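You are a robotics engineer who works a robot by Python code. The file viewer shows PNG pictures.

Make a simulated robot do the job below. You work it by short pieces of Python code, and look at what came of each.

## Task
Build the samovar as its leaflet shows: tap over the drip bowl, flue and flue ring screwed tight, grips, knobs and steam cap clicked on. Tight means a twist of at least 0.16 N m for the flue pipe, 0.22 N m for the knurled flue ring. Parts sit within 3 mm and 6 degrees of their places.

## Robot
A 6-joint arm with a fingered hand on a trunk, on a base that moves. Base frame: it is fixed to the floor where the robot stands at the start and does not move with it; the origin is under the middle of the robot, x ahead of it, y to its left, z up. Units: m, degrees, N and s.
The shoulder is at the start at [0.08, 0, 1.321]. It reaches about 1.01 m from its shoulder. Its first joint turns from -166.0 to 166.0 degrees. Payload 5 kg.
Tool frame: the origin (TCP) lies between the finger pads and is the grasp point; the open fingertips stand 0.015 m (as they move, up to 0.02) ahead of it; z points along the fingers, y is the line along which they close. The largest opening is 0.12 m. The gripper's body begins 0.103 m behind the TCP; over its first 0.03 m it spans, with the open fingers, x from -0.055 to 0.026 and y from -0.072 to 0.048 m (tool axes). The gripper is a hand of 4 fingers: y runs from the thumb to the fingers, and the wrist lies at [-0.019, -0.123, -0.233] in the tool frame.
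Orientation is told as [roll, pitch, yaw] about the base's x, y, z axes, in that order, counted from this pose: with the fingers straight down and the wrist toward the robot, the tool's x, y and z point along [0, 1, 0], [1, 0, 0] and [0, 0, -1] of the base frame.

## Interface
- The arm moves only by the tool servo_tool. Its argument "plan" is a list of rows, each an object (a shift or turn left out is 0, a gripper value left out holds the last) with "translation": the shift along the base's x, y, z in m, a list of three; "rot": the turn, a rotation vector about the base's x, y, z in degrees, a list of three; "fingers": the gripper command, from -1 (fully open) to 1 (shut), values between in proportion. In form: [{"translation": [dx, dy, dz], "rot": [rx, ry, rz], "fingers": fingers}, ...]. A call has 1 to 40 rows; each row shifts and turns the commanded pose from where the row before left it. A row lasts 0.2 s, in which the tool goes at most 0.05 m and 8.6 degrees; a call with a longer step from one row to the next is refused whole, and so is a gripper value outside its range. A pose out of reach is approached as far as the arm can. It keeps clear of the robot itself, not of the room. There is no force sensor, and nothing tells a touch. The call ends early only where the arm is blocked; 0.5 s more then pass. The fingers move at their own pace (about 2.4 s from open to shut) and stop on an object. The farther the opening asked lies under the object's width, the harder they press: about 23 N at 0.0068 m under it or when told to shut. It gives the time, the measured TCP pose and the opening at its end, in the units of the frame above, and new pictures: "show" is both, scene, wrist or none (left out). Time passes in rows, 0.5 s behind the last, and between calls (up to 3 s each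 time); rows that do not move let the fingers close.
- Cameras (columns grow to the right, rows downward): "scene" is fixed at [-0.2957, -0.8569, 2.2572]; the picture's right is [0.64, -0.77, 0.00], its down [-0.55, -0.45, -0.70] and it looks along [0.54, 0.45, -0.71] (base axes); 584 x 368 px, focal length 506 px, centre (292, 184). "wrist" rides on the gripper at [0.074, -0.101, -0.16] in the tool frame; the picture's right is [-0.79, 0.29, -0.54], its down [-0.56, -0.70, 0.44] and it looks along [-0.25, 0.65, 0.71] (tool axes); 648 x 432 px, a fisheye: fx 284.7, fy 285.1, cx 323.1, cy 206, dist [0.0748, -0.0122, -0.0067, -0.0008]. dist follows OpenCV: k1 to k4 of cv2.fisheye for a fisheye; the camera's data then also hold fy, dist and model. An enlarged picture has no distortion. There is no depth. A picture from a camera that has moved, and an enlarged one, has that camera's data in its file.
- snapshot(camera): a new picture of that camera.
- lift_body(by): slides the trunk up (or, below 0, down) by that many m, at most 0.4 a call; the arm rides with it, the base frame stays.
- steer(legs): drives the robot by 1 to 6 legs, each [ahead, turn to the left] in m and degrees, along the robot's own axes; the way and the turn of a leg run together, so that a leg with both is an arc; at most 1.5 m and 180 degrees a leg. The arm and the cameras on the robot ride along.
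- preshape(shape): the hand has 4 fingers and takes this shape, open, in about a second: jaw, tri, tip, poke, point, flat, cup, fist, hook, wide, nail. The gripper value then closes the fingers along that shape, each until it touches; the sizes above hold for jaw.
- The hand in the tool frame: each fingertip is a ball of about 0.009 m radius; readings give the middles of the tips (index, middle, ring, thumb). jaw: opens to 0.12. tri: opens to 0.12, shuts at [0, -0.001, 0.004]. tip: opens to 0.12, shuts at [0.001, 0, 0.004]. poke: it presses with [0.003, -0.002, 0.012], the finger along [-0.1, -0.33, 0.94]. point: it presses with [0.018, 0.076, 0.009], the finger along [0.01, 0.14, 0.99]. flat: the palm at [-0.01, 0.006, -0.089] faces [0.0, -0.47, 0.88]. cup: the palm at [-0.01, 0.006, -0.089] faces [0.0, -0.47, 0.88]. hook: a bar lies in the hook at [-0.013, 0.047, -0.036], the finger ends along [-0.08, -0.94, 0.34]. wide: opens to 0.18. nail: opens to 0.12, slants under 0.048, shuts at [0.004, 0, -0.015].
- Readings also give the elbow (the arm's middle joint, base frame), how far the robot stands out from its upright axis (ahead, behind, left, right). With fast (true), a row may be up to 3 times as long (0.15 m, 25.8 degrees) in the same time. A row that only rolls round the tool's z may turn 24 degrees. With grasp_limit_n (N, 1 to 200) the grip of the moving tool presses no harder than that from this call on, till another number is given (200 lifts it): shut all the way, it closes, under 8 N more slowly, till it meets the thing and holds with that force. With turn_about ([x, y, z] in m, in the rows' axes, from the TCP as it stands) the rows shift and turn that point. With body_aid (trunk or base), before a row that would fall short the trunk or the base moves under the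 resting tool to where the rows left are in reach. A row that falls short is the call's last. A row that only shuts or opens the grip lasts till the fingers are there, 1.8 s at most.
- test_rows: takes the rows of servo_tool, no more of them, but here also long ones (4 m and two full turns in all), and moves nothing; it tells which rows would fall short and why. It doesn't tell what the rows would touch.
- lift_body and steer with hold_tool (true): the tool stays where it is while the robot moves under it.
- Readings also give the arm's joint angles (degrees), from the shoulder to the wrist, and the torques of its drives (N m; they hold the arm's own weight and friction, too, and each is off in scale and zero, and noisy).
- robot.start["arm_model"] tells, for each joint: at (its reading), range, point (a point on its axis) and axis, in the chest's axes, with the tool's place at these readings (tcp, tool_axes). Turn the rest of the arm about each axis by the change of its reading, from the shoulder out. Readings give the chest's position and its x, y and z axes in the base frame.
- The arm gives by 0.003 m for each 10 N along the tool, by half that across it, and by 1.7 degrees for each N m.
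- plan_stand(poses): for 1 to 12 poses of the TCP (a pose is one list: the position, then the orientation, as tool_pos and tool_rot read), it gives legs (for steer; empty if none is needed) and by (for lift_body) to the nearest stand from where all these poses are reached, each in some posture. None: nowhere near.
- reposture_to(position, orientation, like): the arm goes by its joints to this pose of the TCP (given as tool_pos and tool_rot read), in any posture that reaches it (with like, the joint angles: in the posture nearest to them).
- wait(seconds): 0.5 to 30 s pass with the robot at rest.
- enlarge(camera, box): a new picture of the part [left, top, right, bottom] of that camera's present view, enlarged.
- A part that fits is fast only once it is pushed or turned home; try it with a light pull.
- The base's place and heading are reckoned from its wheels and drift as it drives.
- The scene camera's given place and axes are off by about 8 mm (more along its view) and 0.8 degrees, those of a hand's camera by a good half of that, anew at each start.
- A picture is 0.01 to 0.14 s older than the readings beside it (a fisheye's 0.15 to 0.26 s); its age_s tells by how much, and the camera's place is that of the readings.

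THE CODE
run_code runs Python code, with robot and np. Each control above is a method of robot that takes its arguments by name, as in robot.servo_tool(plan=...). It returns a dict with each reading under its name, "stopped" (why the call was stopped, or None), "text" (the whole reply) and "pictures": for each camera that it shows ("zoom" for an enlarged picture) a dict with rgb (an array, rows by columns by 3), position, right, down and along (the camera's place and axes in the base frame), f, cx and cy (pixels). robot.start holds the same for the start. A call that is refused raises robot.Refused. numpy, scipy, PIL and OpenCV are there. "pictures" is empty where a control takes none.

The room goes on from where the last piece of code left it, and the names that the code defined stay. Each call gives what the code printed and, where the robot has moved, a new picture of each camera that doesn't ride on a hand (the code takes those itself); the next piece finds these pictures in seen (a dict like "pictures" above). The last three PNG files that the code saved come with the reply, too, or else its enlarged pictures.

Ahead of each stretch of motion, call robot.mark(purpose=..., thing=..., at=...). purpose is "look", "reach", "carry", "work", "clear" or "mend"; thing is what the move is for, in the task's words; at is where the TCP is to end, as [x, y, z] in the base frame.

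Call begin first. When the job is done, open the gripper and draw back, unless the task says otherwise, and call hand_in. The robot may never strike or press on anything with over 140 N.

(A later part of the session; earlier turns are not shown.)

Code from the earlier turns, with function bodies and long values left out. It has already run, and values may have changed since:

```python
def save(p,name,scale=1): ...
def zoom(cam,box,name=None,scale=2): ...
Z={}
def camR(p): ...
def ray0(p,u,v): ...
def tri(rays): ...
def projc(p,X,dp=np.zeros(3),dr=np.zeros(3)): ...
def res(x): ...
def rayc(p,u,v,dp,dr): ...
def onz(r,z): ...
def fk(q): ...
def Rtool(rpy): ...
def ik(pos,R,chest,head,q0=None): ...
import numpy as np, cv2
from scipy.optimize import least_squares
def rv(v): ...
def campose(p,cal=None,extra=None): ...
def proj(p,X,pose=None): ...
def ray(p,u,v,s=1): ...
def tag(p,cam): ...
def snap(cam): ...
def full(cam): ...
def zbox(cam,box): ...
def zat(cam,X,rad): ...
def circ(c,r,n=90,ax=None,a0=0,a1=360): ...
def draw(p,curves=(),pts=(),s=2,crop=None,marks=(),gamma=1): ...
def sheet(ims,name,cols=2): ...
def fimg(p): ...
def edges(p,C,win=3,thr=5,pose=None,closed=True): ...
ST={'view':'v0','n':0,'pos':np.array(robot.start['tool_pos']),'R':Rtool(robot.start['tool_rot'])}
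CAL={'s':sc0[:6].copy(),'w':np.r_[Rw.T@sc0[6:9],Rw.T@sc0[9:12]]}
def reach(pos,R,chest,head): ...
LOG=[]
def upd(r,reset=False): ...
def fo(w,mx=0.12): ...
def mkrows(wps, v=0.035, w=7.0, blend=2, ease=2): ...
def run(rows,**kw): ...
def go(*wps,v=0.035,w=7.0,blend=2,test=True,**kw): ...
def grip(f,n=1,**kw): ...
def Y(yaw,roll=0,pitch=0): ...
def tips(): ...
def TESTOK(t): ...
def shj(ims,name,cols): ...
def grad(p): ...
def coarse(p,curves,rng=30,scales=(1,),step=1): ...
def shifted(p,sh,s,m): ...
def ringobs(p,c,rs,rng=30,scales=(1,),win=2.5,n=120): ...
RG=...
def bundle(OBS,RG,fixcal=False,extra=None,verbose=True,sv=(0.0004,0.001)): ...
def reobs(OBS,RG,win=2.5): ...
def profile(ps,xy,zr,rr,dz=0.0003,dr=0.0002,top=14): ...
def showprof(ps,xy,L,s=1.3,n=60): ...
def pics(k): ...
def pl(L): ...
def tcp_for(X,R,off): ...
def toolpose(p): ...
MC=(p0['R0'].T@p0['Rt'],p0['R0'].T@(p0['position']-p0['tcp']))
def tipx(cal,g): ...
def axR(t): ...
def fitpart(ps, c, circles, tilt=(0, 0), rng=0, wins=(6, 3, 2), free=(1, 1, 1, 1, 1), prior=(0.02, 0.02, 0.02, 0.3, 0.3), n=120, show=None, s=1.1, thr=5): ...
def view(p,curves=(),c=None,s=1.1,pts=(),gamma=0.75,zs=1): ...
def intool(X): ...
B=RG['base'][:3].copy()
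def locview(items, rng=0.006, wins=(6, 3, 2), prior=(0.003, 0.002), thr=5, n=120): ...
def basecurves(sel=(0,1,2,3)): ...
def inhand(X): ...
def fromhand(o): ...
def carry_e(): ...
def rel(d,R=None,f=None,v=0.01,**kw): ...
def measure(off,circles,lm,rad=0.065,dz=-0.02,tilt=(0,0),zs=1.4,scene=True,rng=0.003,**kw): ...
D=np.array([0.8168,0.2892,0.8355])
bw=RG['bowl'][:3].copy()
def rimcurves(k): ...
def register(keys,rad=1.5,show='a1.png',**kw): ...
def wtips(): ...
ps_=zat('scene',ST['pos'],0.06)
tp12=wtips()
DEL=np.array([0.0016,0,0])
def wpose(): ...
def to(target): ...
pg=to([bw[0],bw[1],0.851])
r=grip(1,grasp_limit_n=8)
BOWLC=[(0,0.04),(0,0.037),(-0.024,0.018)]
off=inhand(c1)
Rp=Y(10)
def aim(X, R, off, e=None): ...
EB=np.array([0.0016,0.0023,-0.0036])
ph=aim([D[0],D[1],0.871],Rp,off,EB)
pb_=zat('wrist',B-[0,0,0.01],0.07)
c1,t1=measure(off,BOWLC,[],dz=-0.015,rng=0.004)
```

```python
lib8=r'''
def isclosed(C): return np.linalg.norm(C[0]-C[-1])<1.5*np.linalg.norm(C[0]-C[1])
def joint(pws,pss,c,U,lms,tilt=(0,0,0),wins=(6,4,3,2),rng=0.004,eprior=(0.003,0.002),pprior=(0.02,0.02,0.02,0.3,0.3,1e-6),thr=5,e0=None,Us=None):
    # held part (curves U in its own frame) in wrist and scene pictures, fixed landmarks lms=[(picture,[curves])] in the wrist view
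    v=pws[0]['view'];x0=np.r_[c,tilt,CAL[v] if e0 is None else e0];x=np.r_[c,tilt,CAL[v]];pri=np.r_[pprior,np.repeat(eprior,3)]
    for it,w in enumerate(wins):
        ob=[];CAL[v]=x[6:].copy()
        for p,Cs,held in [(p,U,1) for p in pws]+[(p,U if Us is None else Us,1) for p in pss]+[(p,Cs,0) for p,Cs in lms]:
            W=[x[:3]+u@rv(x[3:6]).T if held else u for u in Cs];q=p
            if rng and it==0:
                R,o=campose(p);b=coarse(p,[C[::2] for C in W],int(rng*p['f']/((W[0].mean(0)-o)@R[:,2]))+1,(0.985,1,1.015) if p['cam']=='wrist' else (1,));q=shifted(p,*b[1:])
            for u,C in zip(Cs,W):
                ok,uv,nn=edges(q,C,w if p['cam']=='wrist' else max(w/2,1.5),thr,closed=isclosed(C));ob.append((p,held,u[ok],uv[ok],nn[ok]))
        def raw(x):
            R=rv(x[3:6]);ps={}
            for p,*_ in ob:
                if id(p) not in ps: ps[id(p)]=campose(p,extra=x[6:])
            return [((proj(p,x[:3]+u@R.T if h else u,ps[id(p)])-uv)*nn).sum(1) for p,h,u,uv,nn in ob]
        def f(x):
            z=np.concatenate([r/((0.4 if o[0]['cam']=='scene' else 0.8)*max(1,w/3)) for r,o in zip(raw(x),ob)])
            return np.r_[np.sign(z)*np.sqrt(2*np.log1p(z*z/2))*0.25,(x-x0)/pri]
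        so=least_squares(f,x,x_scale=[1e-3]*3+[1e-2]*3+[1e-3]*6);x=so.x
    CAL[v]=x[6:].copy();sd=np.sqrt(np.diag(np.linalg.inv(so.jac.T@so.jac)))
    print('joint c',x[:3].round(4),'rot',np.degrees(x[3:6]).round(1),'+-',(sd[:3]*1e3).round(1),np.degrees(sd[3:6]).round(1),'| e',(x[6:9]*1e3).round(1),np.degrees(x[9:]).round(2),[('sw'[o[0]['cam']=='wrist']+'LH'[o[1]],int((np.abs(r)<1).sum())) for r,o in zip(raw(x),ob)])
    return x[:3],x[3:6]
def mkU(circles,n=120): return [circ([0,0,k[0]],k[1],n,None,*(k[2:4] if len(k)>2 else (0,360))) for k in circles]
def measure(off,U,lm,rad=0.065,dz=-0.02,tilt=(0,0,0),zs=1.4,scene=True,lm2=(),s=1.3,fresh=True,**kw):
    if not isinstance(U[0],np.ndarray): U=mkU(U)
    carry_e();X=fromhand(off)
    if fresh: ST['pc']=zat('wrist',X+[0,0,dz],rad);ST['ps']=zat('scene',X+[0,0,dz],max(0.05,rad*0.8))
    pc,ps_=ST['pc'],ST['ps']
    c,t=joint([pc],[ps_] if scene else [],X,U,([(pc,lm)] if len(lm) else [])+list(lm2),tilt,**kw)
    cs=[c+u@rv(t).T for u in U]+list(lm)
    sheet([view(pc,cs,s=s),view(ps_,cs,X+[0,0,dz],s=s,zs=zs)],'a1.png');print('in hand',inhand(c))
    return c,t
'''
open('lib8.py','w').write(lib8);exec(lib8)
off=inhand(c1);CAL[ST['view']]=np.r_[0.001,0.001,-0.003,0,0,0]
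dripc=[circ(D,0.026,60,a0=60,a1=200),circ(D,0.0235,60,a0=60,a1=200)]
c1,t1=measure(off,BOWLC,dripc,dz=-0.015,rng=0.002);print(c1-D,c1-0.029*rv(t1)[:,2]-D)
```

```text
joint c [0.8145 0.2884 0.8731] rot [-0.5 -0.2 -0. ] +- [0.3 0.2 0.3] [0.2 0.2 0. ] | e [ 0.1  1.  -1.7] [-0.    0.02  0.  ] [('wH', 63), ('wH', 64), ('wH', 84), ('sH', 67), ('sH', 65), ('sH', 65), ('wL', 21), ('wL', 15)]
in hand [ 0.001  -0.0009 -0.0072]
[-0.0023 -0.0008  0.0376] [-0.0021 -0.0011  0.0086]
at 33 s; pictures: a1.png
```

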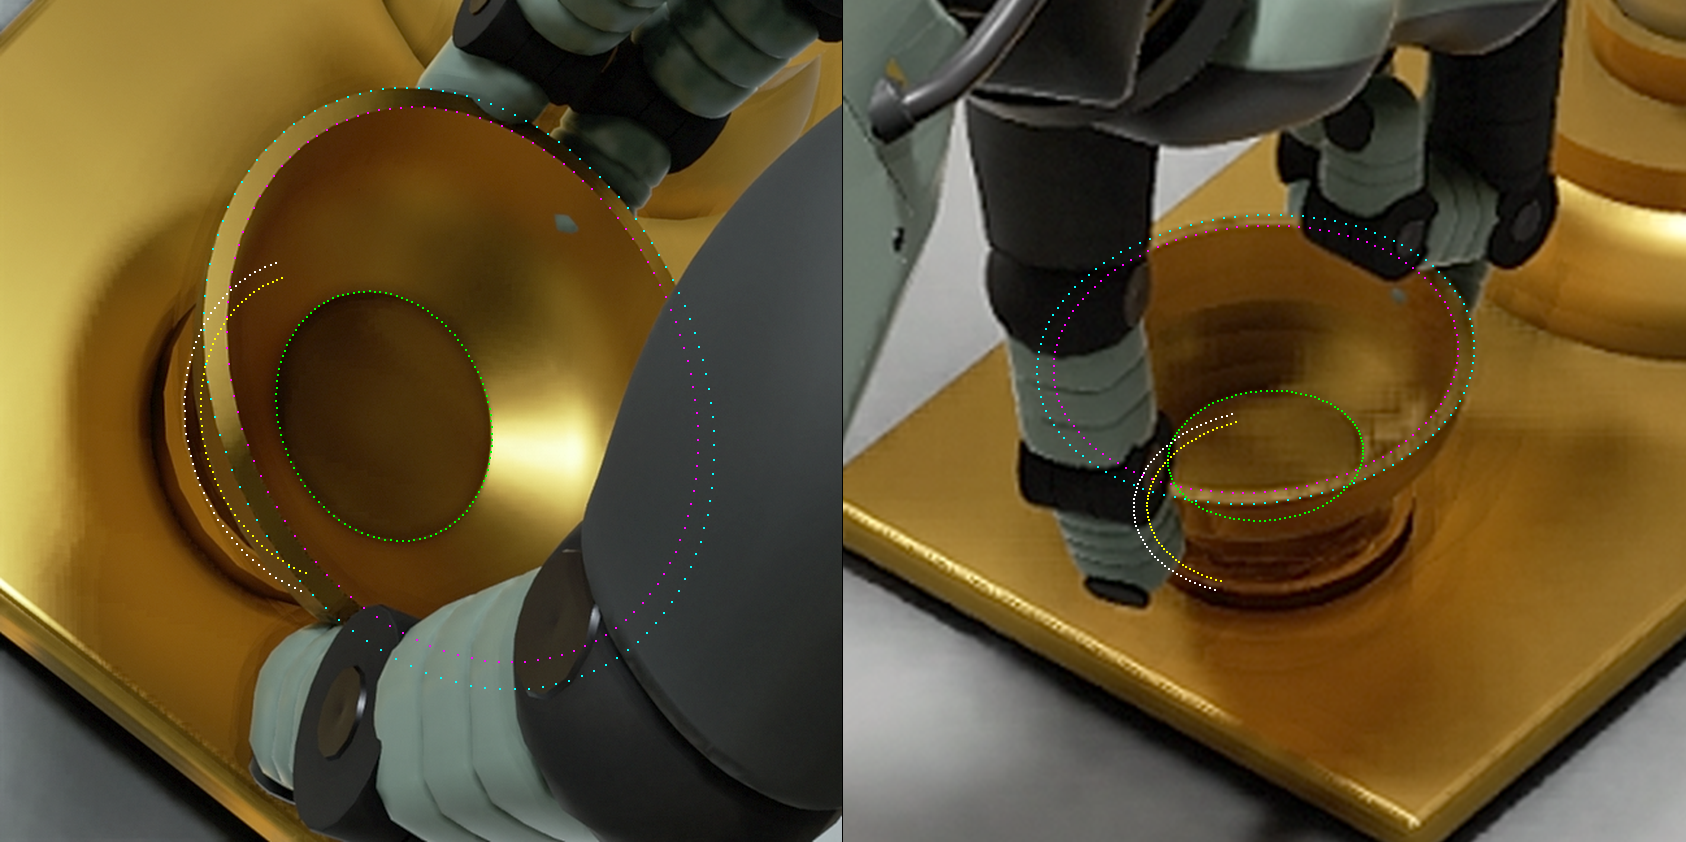

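```python
CAL[ST['view']]=np.r_[0.0021,0.0028,-0.0039,0,0,0]
dripc=[circ(D,0.026,60,a0=70,a1=200),circ(D,0.0235,60,a0=70,a1=200),circ([D[0],D[1],0.8312],0.026,60,a0=70,a1=200)]
c1,t1=measure(off,BOWLC,dripc,dz=-0.015,rng=0,wins=(5,3,2),s=1.5);print(c1-D,c1-0.029*rv(t1)[:,2]-D)
```

```text
joint c [0.8166 0.2903 0.8707] rot [-0.5 -0.2 -0. ] +- [0.2 0.2 0.2] [0.2 0.2 0. ] | e [ 2.3  2.8 -4.2] [-0.01  0.    0.  ] [('wH', 63), ('wH', 64), ('wH', 78), ('sH', 67), ('sH', 67), ('sH', 64), ('wL', 13), ('wL', 4), ('wL', 14)]
in hand [ 0.001  -0.001  -0.0074]
[-0.0002  0.0011  0.0352] [-0.0001  0.0009  0.0062]
at 33 s; pictures: a1.png
```

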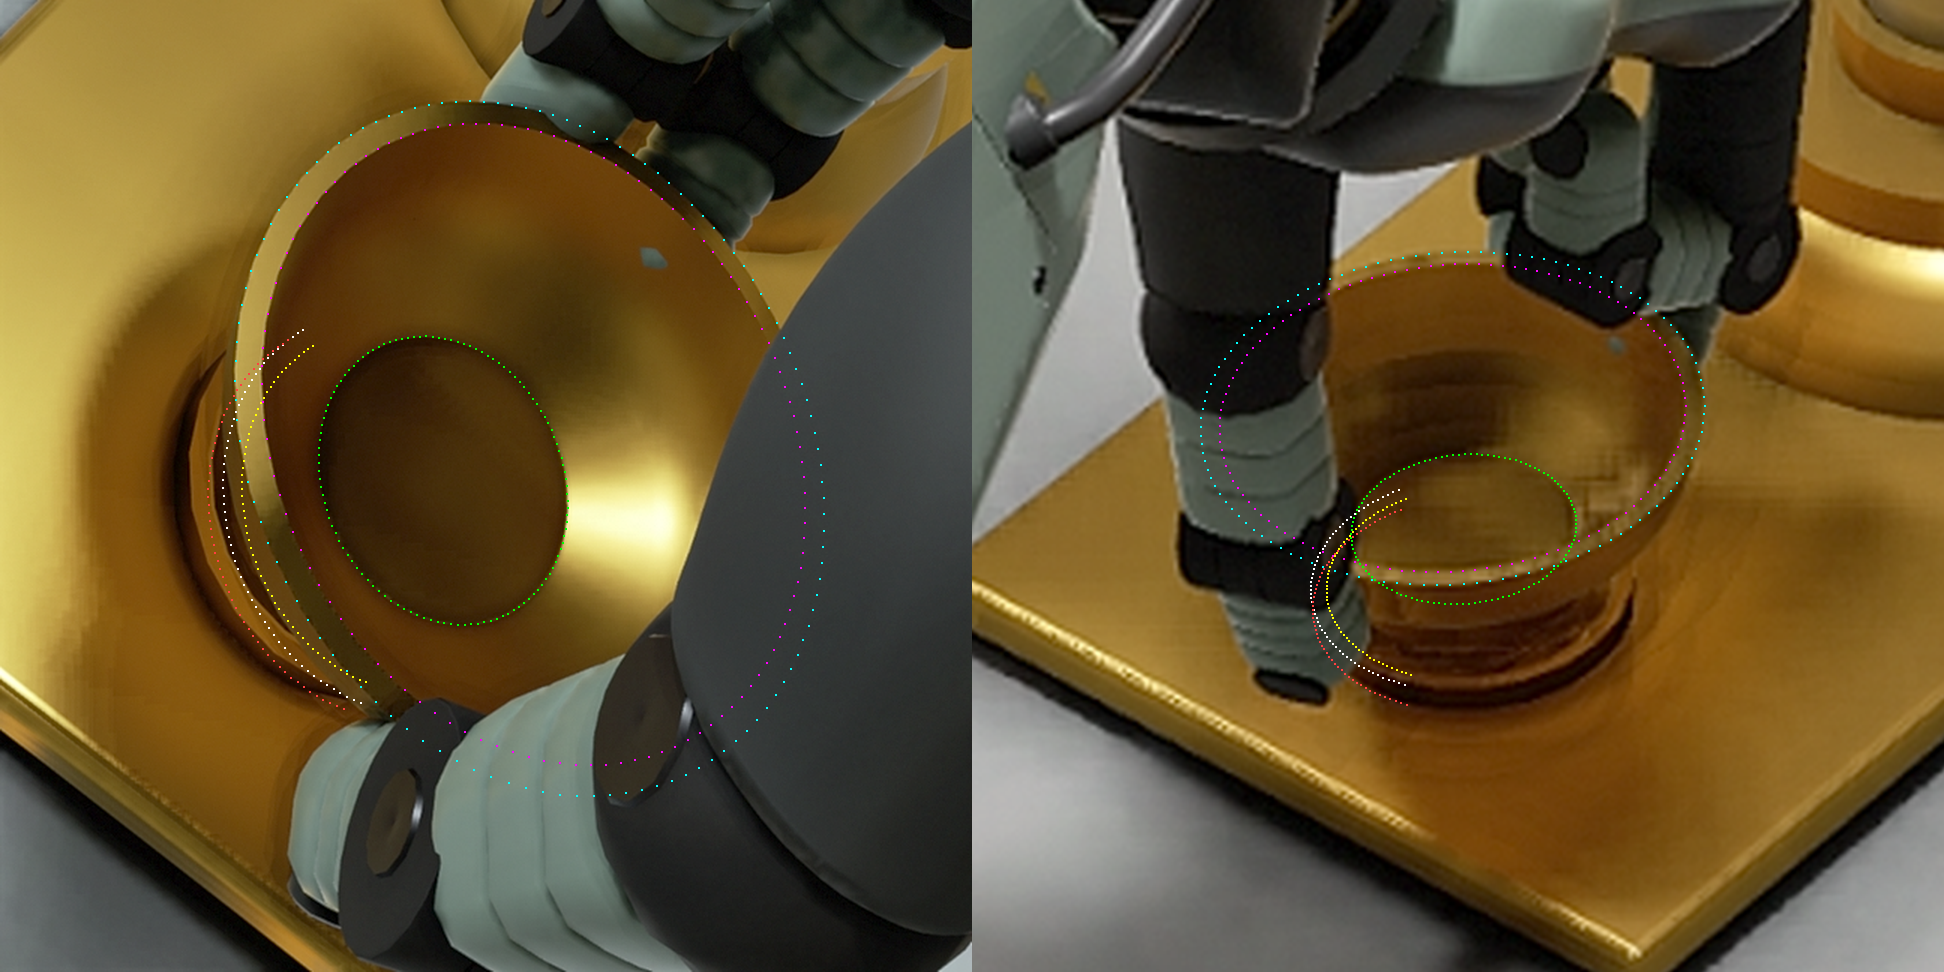

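```python
CAL[ST['view']]=np.r_[-0.0022,-0.0009,0.0009,0,0,0]
c1,t1=measure(off,BOWLC,dripc,dz=-0.015,rng=0,wins=(5,3,2),s=1.5);print(c1-D,c1-0.029*rv(t1)[:,2]-D)
pz=zat('wrist',[0.80,0.32,0.83],0.1)
pT=tag(Z['base'],'scene')
TC=[onz(ray(pT,u,v,2.5),0.8312) for u,v in ((192,588),(620,826),(1221,314),(803,108))];print(np.array(TC))
def line(a,b,n=60,t0=0.05,t1=0.95): return np.array(a)+np.linspace(t0,t1,n)[:,None]*(np.array(b)-np.array(a))
trayl=[line(TC[i],TC[(i+1)%4],120) for i in range(4)]
sheet([view(pz,trayl+dripc+basecurves(),s=1.5),view(pb_,trayl+basecurves(),s=1.5)],'a2.png')
```

```text
joint c [0.8129 0.2869 0.875 ] rot [-0.6 -0.3  0. ] +- [0.2 0.1 0.2] [0.2 0.2 0. ] | e [-1.7 -0.5  0.5] [0.   0.03 0.  ] [('wH', 62), ('wH', 59), ('wH', 81), ('sH', 66), ('sH', 66), ('sH', 62), ('wL', 7), ('wL', 9), ('wL', 24)]
in hand [ 0.0009 -0.0007 -0.007 ]
[-0.0039 -0.0023  0.0395] [-0.0037 -0.0026  0.0105]
[[0.7687 0.3607 0.8312]
 [0.7721 0.2132 0.8312]
 [1.0241 0.2207 0.8312]
 [1.0196 0.3673 0.8312]]
at 33 s; pictures: a1.png, a2.png
```

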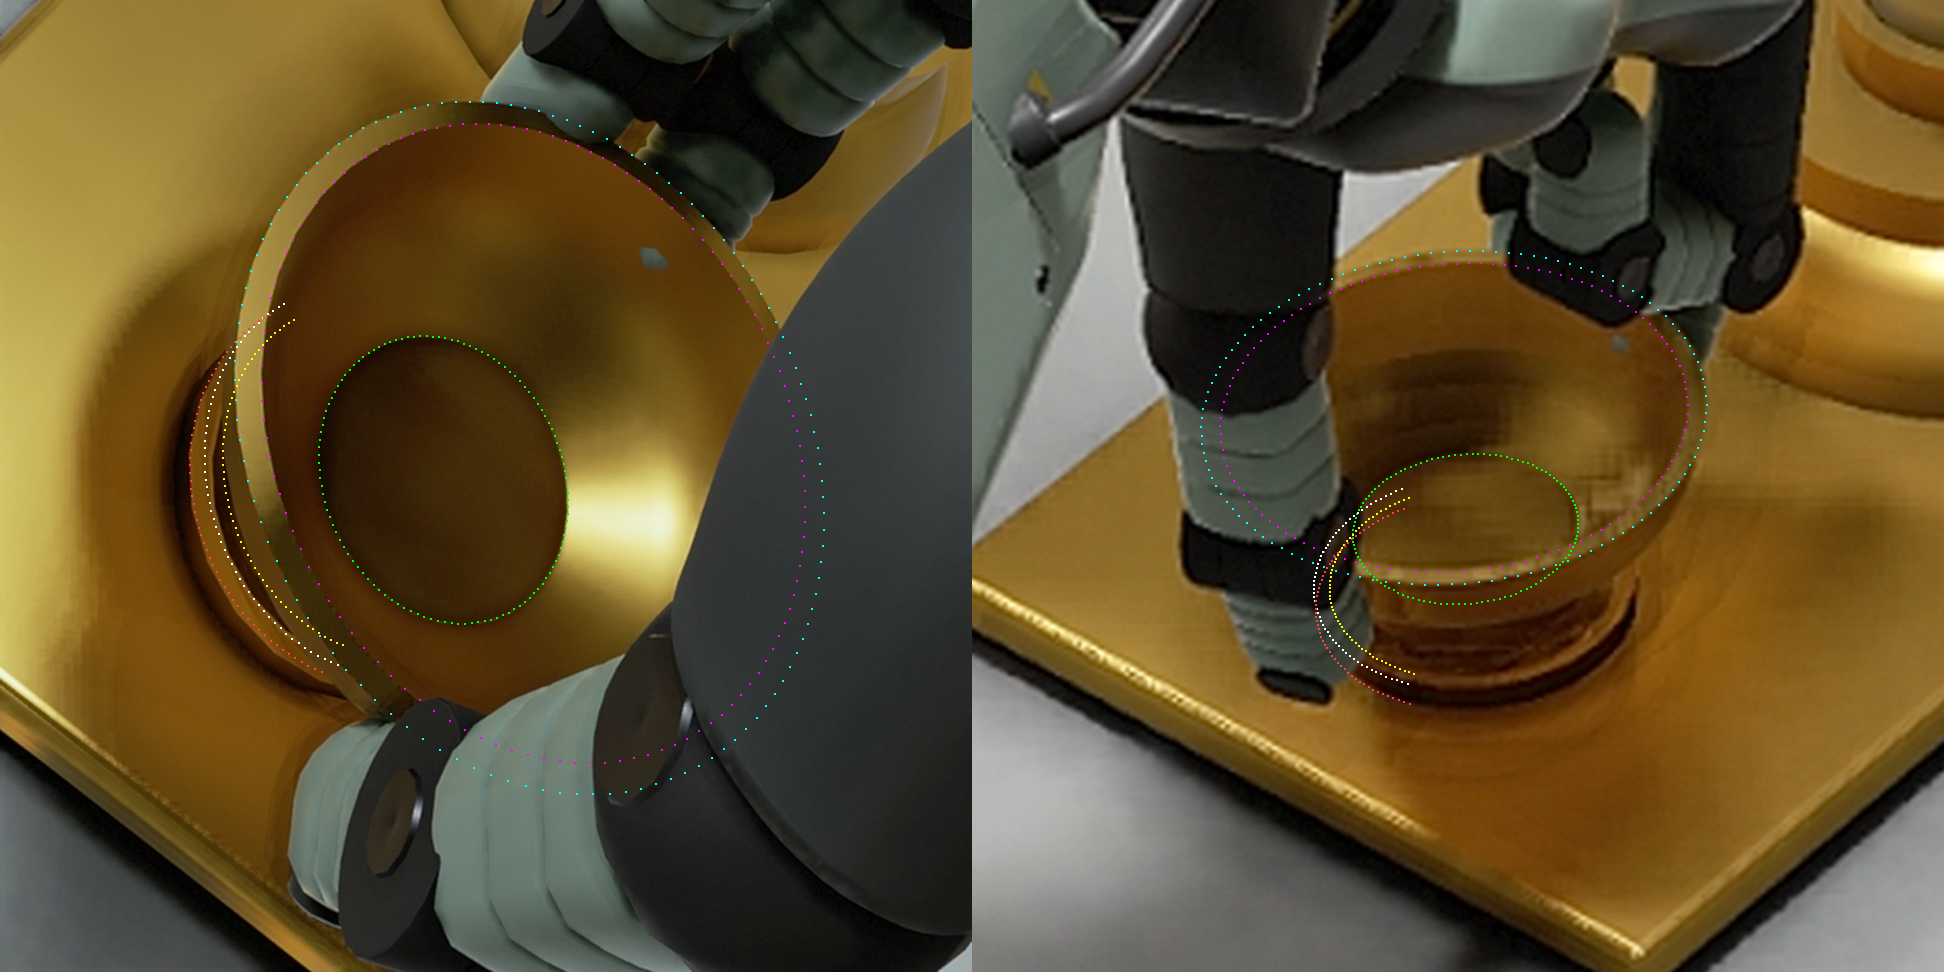

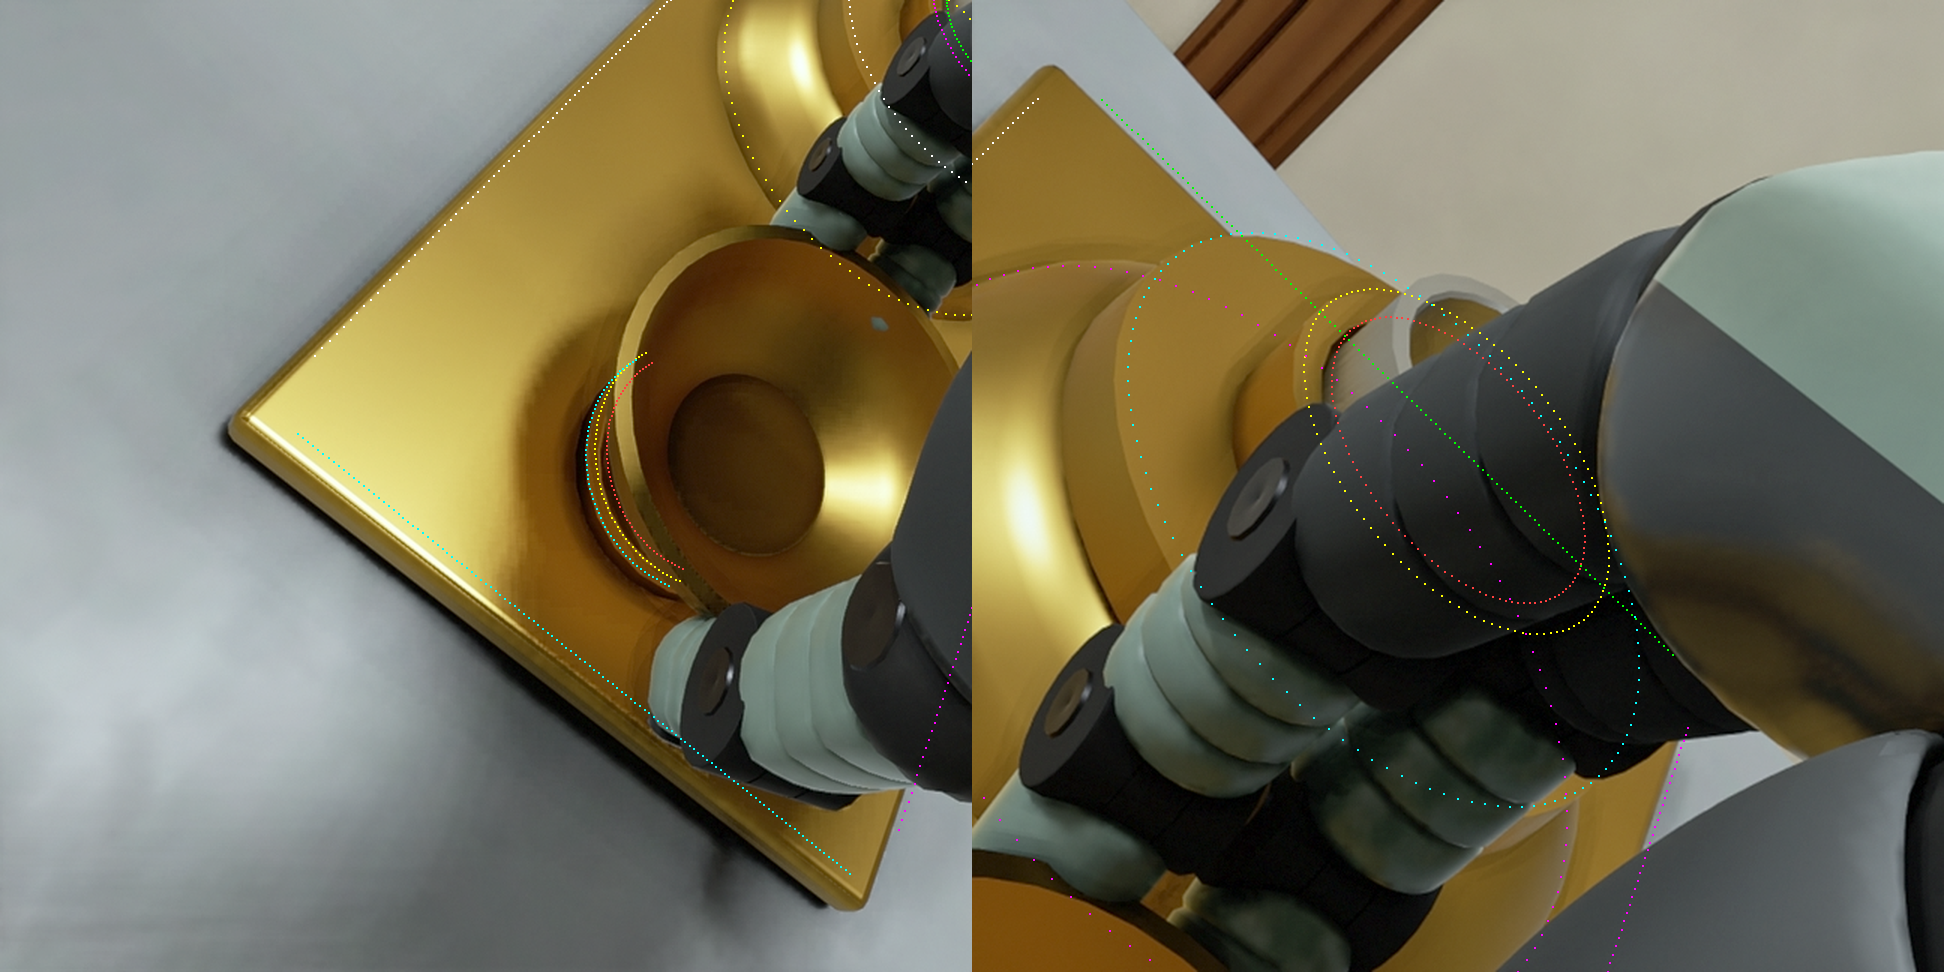

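```python
pc=ST['pc']
arc=lambda c,r,a0,a1,n=60: circ(c,r,n,a0=a0,a1=a1)
L1=[arc(D,0.026,75,190),arc(D,0.0235,85,180)]
L2=[arc(B+[0,0,-0.012],0.0439,20,130),arc(B+[0,0,-0.044],0.0621,40,150),arc(B,0.0259,60,125),arc([0.9489,0.2934,0.8873],0.02,0,110)]
L3=[arc(B+[0,0,-0.044],0.0621,90,160)]
CAL[ST['view']]=np.r_[-0.002,-0.003,0.001,0,0,0]
locview([(pc,L1),(pb_,L2),(pz,L3)],rng=0.003,prior=(0.01,0.02),wins=(8,5,3,2))
sheet([view(pc,L1,s=1.0),view(pb_,L2+trayl,s=1.0),view(pz,L3+trayl,s=1.0)],'a1.png',3)
print(toolpose(pc),ST['pos'],ST['R'])
save(snap('wrist'),'w.png',1.5);print(toolpose(full('wrist')))
```

```text
view v15 mm [ 0.8 -0.7  1.1] deg [-0.3   0.2  -0.23] +- [0.3 0.2 0.8] [53, 32, 54, 5, 58, 45, 37]
(array([0.8158, 0.2851, 0.8675]), array([[-0.177 ,  0.9842,  0.0022],
       [ 0.9842,  0.177 , -0.0011],
       [-0.0014,  0.002 , -1.    ]])) [0.8165 0.2844 0.87  ] [[-0.1754  0.9845  0.002 ]
 [ 0.9845  0.1754 -0.0014]
 [-0.0017  0.0017 -1.    ]]
(array([0.8158, 0.2851, 0.8675]), array([[-0.177 ,  0.9842,  0.0022],
       [ 0.9842,  0.177 , -0.0011],
       [-0.0014,  0.002 , -1.    ]]))
at 33 s; pictures: a1.png, w.png
```

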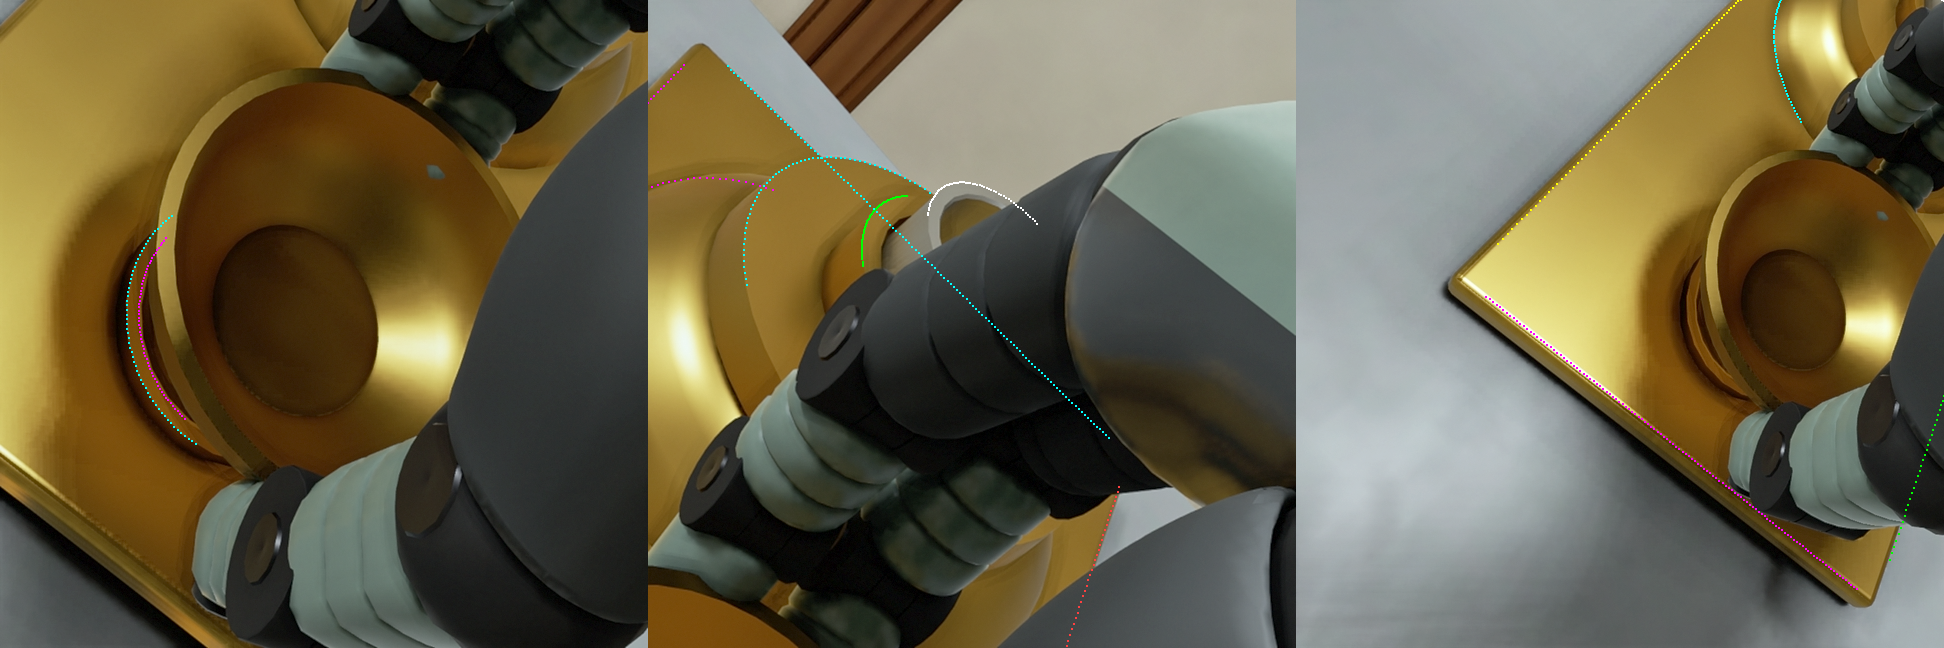

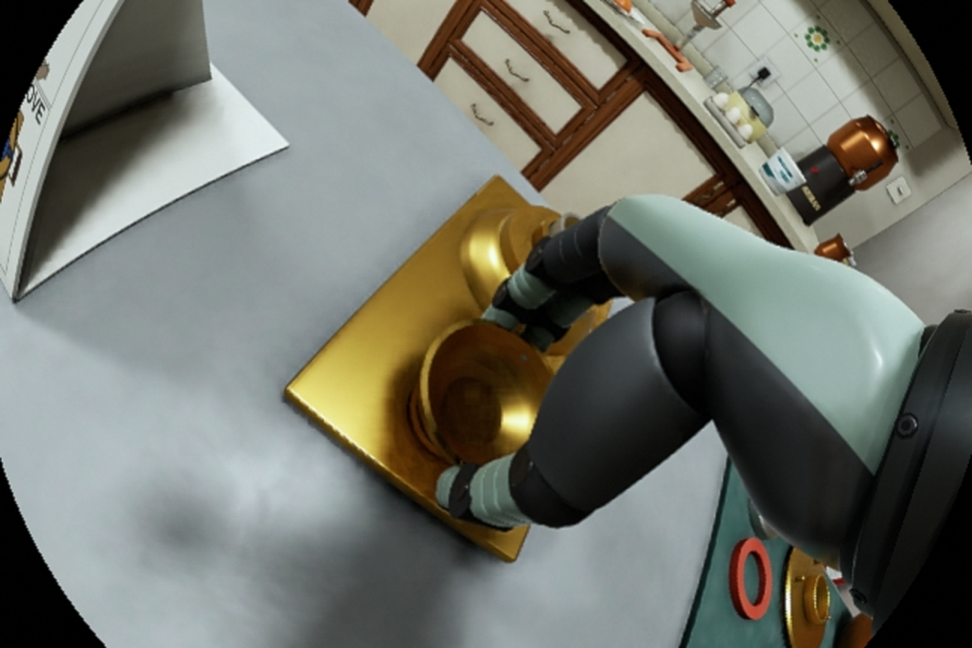

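```python
pg_=zat('wrist',RG['gasket'][:3],0.06)
locview([(pc,L1),(pb_,L2),(pz,L3),(pg_,rimcurves('gasket'))],rng=0.004,prior=(0.01,0.02),wins=(8,5,3,2))
c1,t1=measure(off,BOWLC,L1,lm2=[(pb_,L2),(pz,L3),(pg_,rimcurves('gasket'))],dz=-0.015,rng=0.004,wins=(8,5,3,2,2),s=1.5,eprior=(0.01,0.02));print(c1-D,c1-0.029*rv(t1)[:,2]-D)
sheet([view(pg_,rimcurves('gasket'),s=1.0),view(pb_,L2+trayl,s=1.0),view(pz,L3+trayl,s=1.0)],'a2.png',3)
```

```text
view v15 mm [ 1.1 -1.1  0.3] deg [-0.04  0.   -0.04] +- [0.2 0.1 0.4] [53, 36, 43, 7, 57, 43, 37, 120]
joint c [0.8147 0.2861 0.8751] rot [-0.5 -0.5 -0. ] +- [0.2 0.1 0.2] [0.2 0.2 0. ] | e [ 0.4 -1.3  0.2] [-0.02 -0.2   0.06] [('wH', 64), ('wH', 63), ('wH', 75), ('sH', 41), ('sH', 36), ('sH', 45), ('wL', 20), ('wL', 39), ('wL', 33), ('wL', 6), ('wL', 56), ('wL', 28), ('wL', 21), ('wL', 114)]
in hand [ 0.001  -0.001  -0.0074]
[-0.0021 -0.0031  0.0396] [-0.0019 -0.0033  0.0106]
at 33 s; pictures: a1.png, a2.png
```

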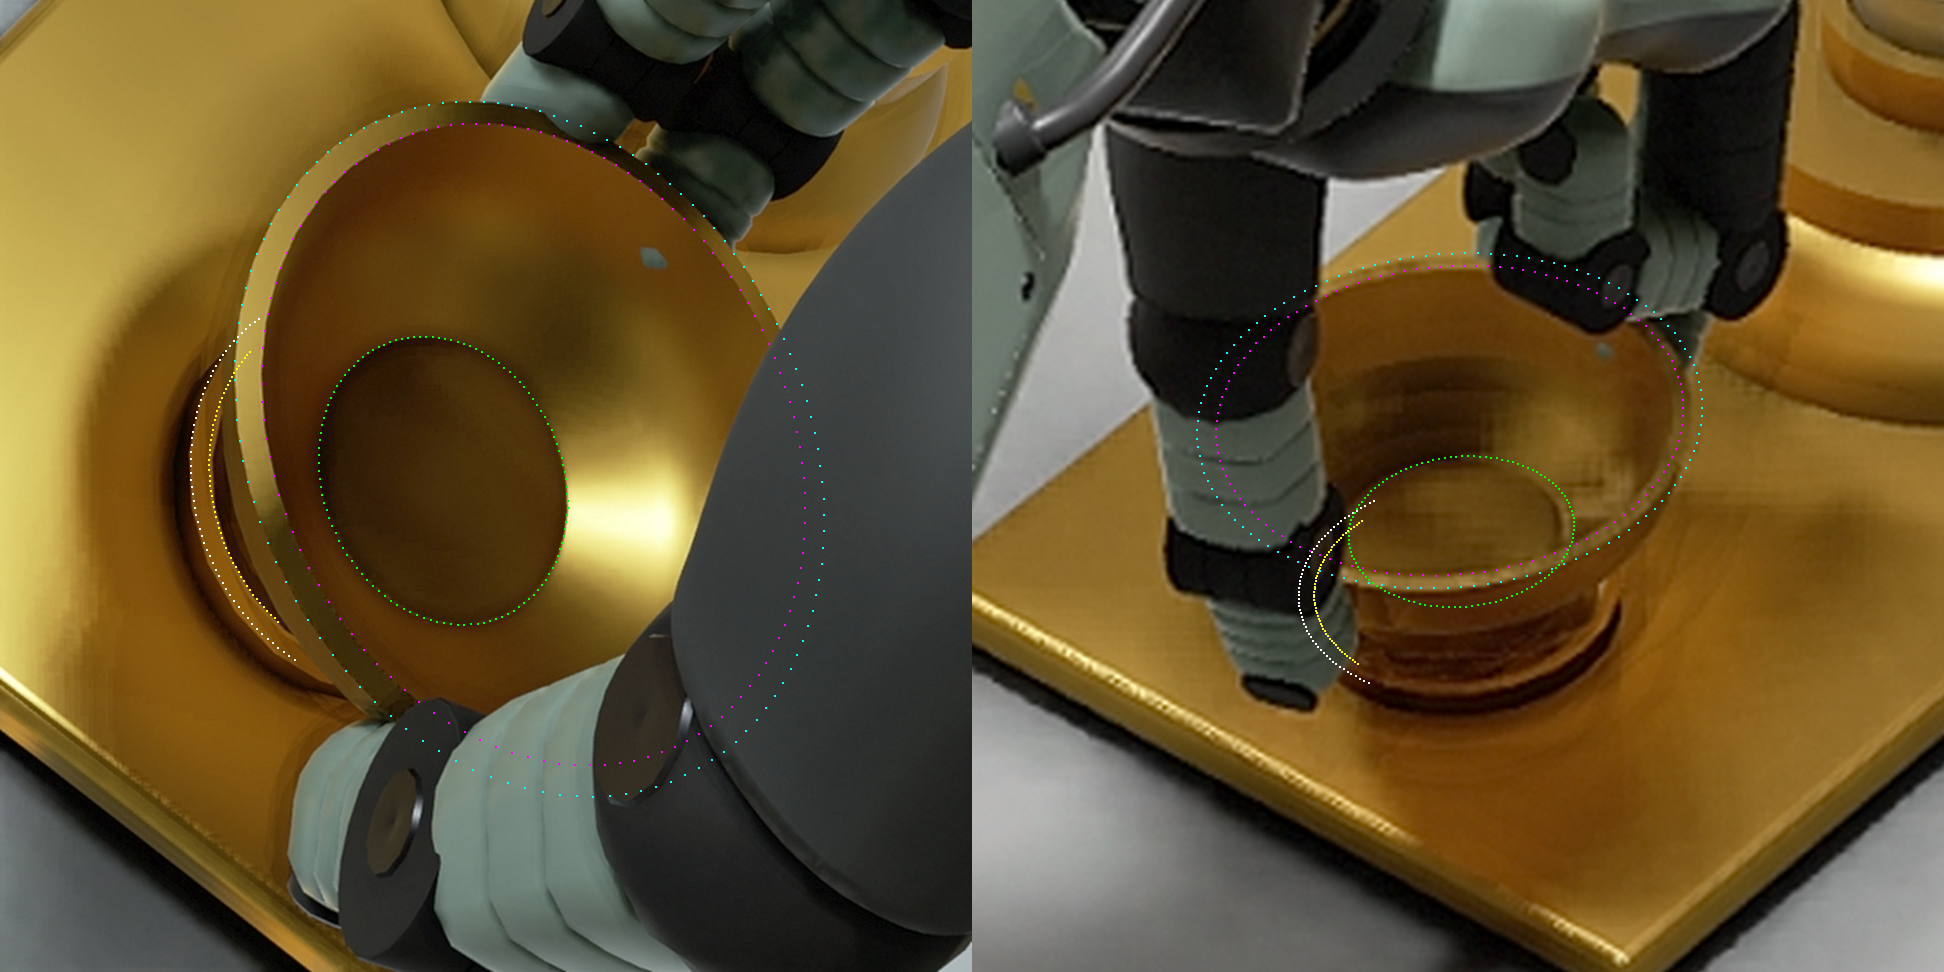

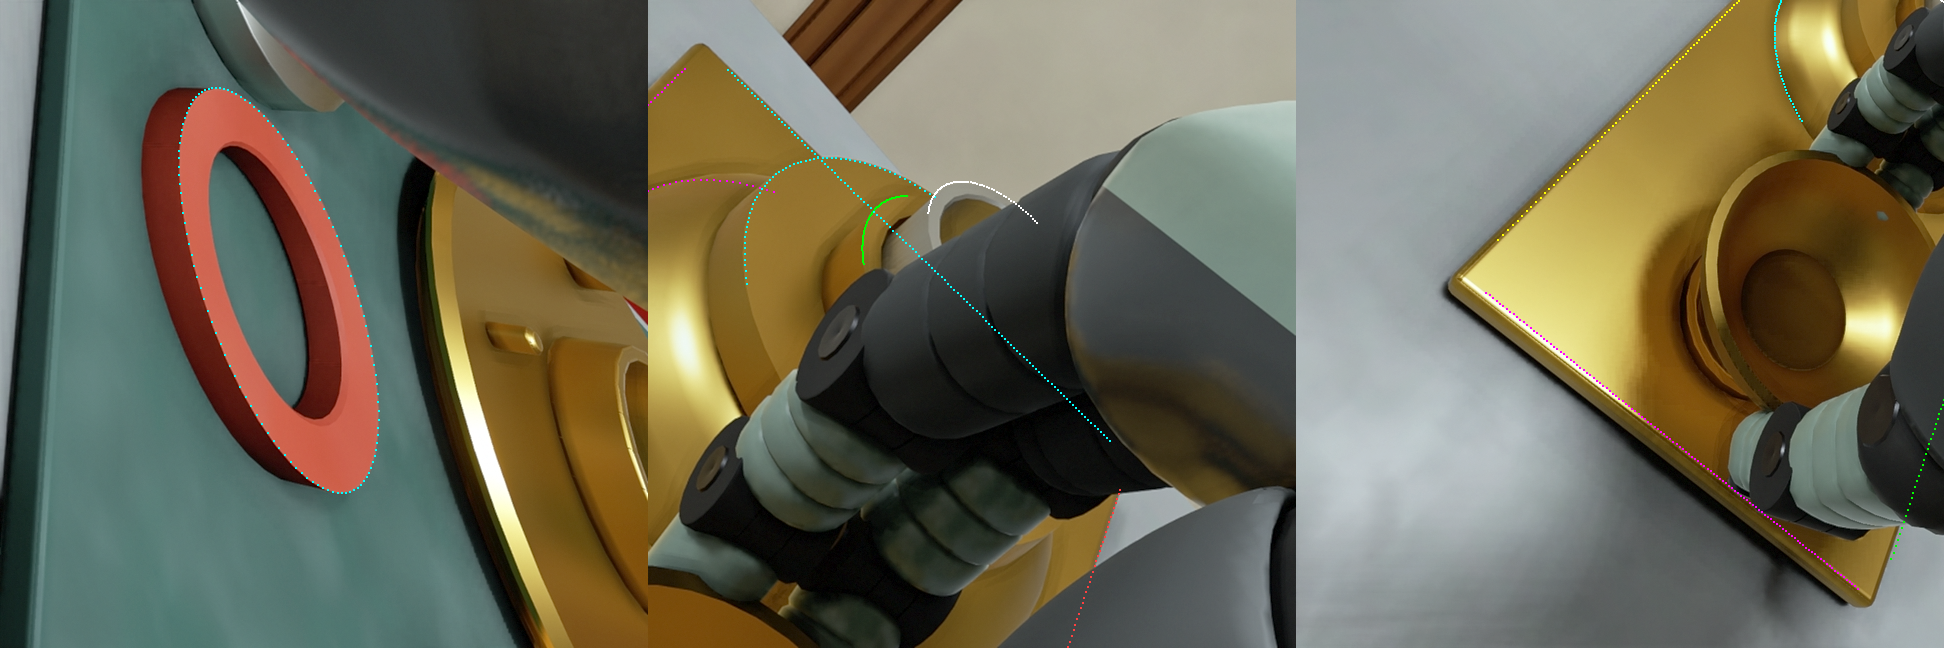

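```python
upd(robot.wait(seconds=0.5))
CAL[ST['view']]=np.r_[EB,0,0,0]
pb_=zat('wrist',B-[0,0,0.01],0.07);pg_=zat('wrist',RG['gasket'][:3],0.06);print(toolpose(pg_)[0])
locview([(pb_,L2),(pg_,rimcurves('gasket'))],rng=0.004,wins=(8,5,3,2))
c1,t1=measure(off,BOWLC,L1,lm2=[(pb_,L2),(pg_,rimcurves('gasket'))],dz=-0.015,rng=0.001,wins=(5,3,2,2),s=1.4);print(c1-D,c1-0.029*rv(t1)[:,2]-D)
```

```text
[v16] t=33.3 pos [0.8165, 0.2841, 0.8697] rot [0.0, -0.1, 10.1] open 0.0661 | dev mm [ 0.5 -0.5  1.9] deg [ 0.  -0.1  0.1] | q [3.1, 11.1, 0.0, 98.3, -7.2, -73.0, 11.3] tq [-0.59, 16.59, -0.26, 11.76, -0.04, 1.78, 0.08]  
[0.8158 0.2848 0.8672]
view v16 mm [ 0.9  1.3 -2.1] deg [ 0.04  0.04 -0.04] +- [0.5 0.2 0.3] [54, 7, 60, 35, 120]
joint c [0.815  0.2884 0.8724] rot [-0.4 -0.2  0. ] +- [0.2 0.1 0.2] [0.2 0.1 0. ] | e [ 0.5  1.3 -2. ] [ 0.06 -0.01  0.02] [('wH', 66), ('wH', 61), ('wH', 73), ('sH', 64), ('sH', 63), ('sH', 54), ('wL', 41), ('wL', 4), ('wL', 45), ('wL', 7), ('wL', 60), ('wL', 35), ('wL', 120)]
in hand [ 0.001  -0.0009 -0.0073]
[-0.0018 -0.0008  0.0369] [-0.0017 -0.001   0.0079]
at 33 s; pictures: scene, a1.png
```

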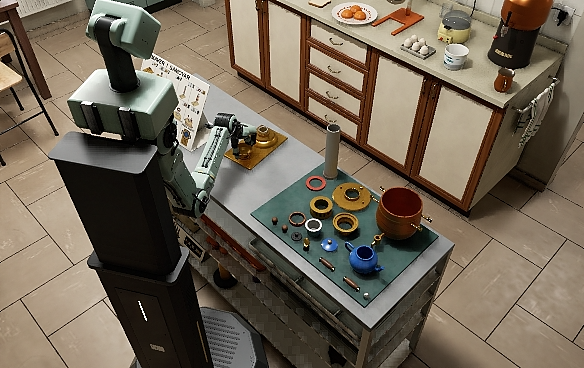

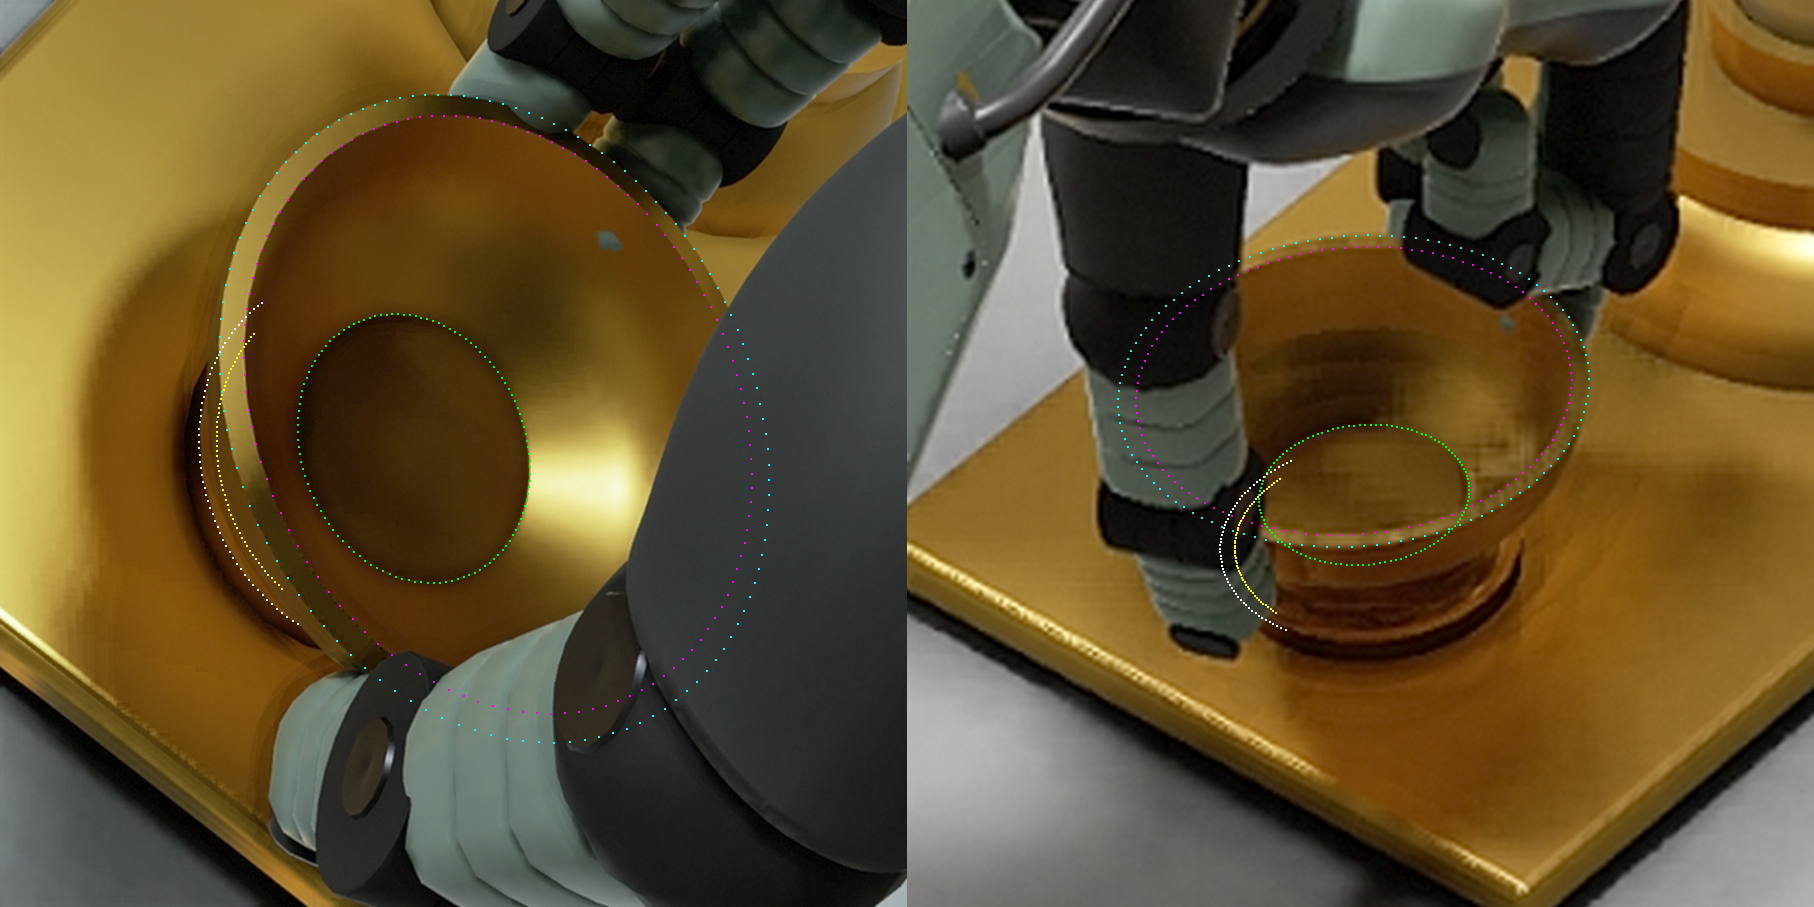

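```python
def go(*wps,v=0.035,w=7.0,blend=2,test=True,dwell=2,**kw):
    rows,path=mkrows(wps,v,w,blend)
    if test and len(rows)<=40:
        t=robot.test_rows(plan=rows);ST['test']=t
        if not TESTOK(t): print(t['text']);raise RuntimeError('test failed')
    return run(rows+[{'translation':[0,0,0]}]*dwell,**kw)
off=inhand(c1)
go((ST['cp']+[0.0017,0.001,-0.004],None),(ST['cp']+[0.0017,0.001,-0.0125],None),v=0.004)
carry_e();pb_=zat('wrist',B-[0,0,0.01],0.07);pg_=zat('wrist',RG['gasket'][:3],0.06)
locview([(pb_,L2),(pg_,rimcurves('gasket'))],rng=0.003,wins=(8,5,3,2))
c1,t1=measure(off,BOWLC,[],lm2=[(pb_,L2),(pg_,rimcurves('gasket'))],dz=-0.015,rng=0.002,wins=(5,3,2,2),s=1.2);print(c1-D)
```

```text
[v17] t=35.0 pos [0.8175, 0.2854, 0.8549] rot [0.0, -0.1, 10.1] open 0.0644 | dev mm [-0.2 -0.2 -0.4] deg [ 0.  -0.1  0.1] | q [3.0, 10.9, 0.0, 96.2, -7.4, -70.7, 11.7] tq [-0.99, 15.04, -1.51, 11.36, 0.0, 1.43, 0.01]  
view v17 mm [ 0.5  2.5 -4.2] deg [0.01 0.06 0.03] +- [0.5 0.2 0.3] [55, 5, 57, 47, 120]
joint c [0.8166 0.2884 0.8618] rot [ 0.3  1.  -0. ] +- [0.2 0.1 0.2] [0.2 0.1 0. ] | e [ 0.2  2.5 -4.1] [0.03 0.06 0.08] [('wH', 59), ('wH', 58), ('wH', 80), ('sH', 70), ('sH', 60), ('sH', 60), ('wL', 54), ('wL', 7), ('wL', 57), ('wL', 45), ('wL', 120)]
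in hand [-0.0004 -0.0011 -0.0113]
[-0.0002 -0.0008  0.0263]
at 35 s; pictures: scene, a1.png
```

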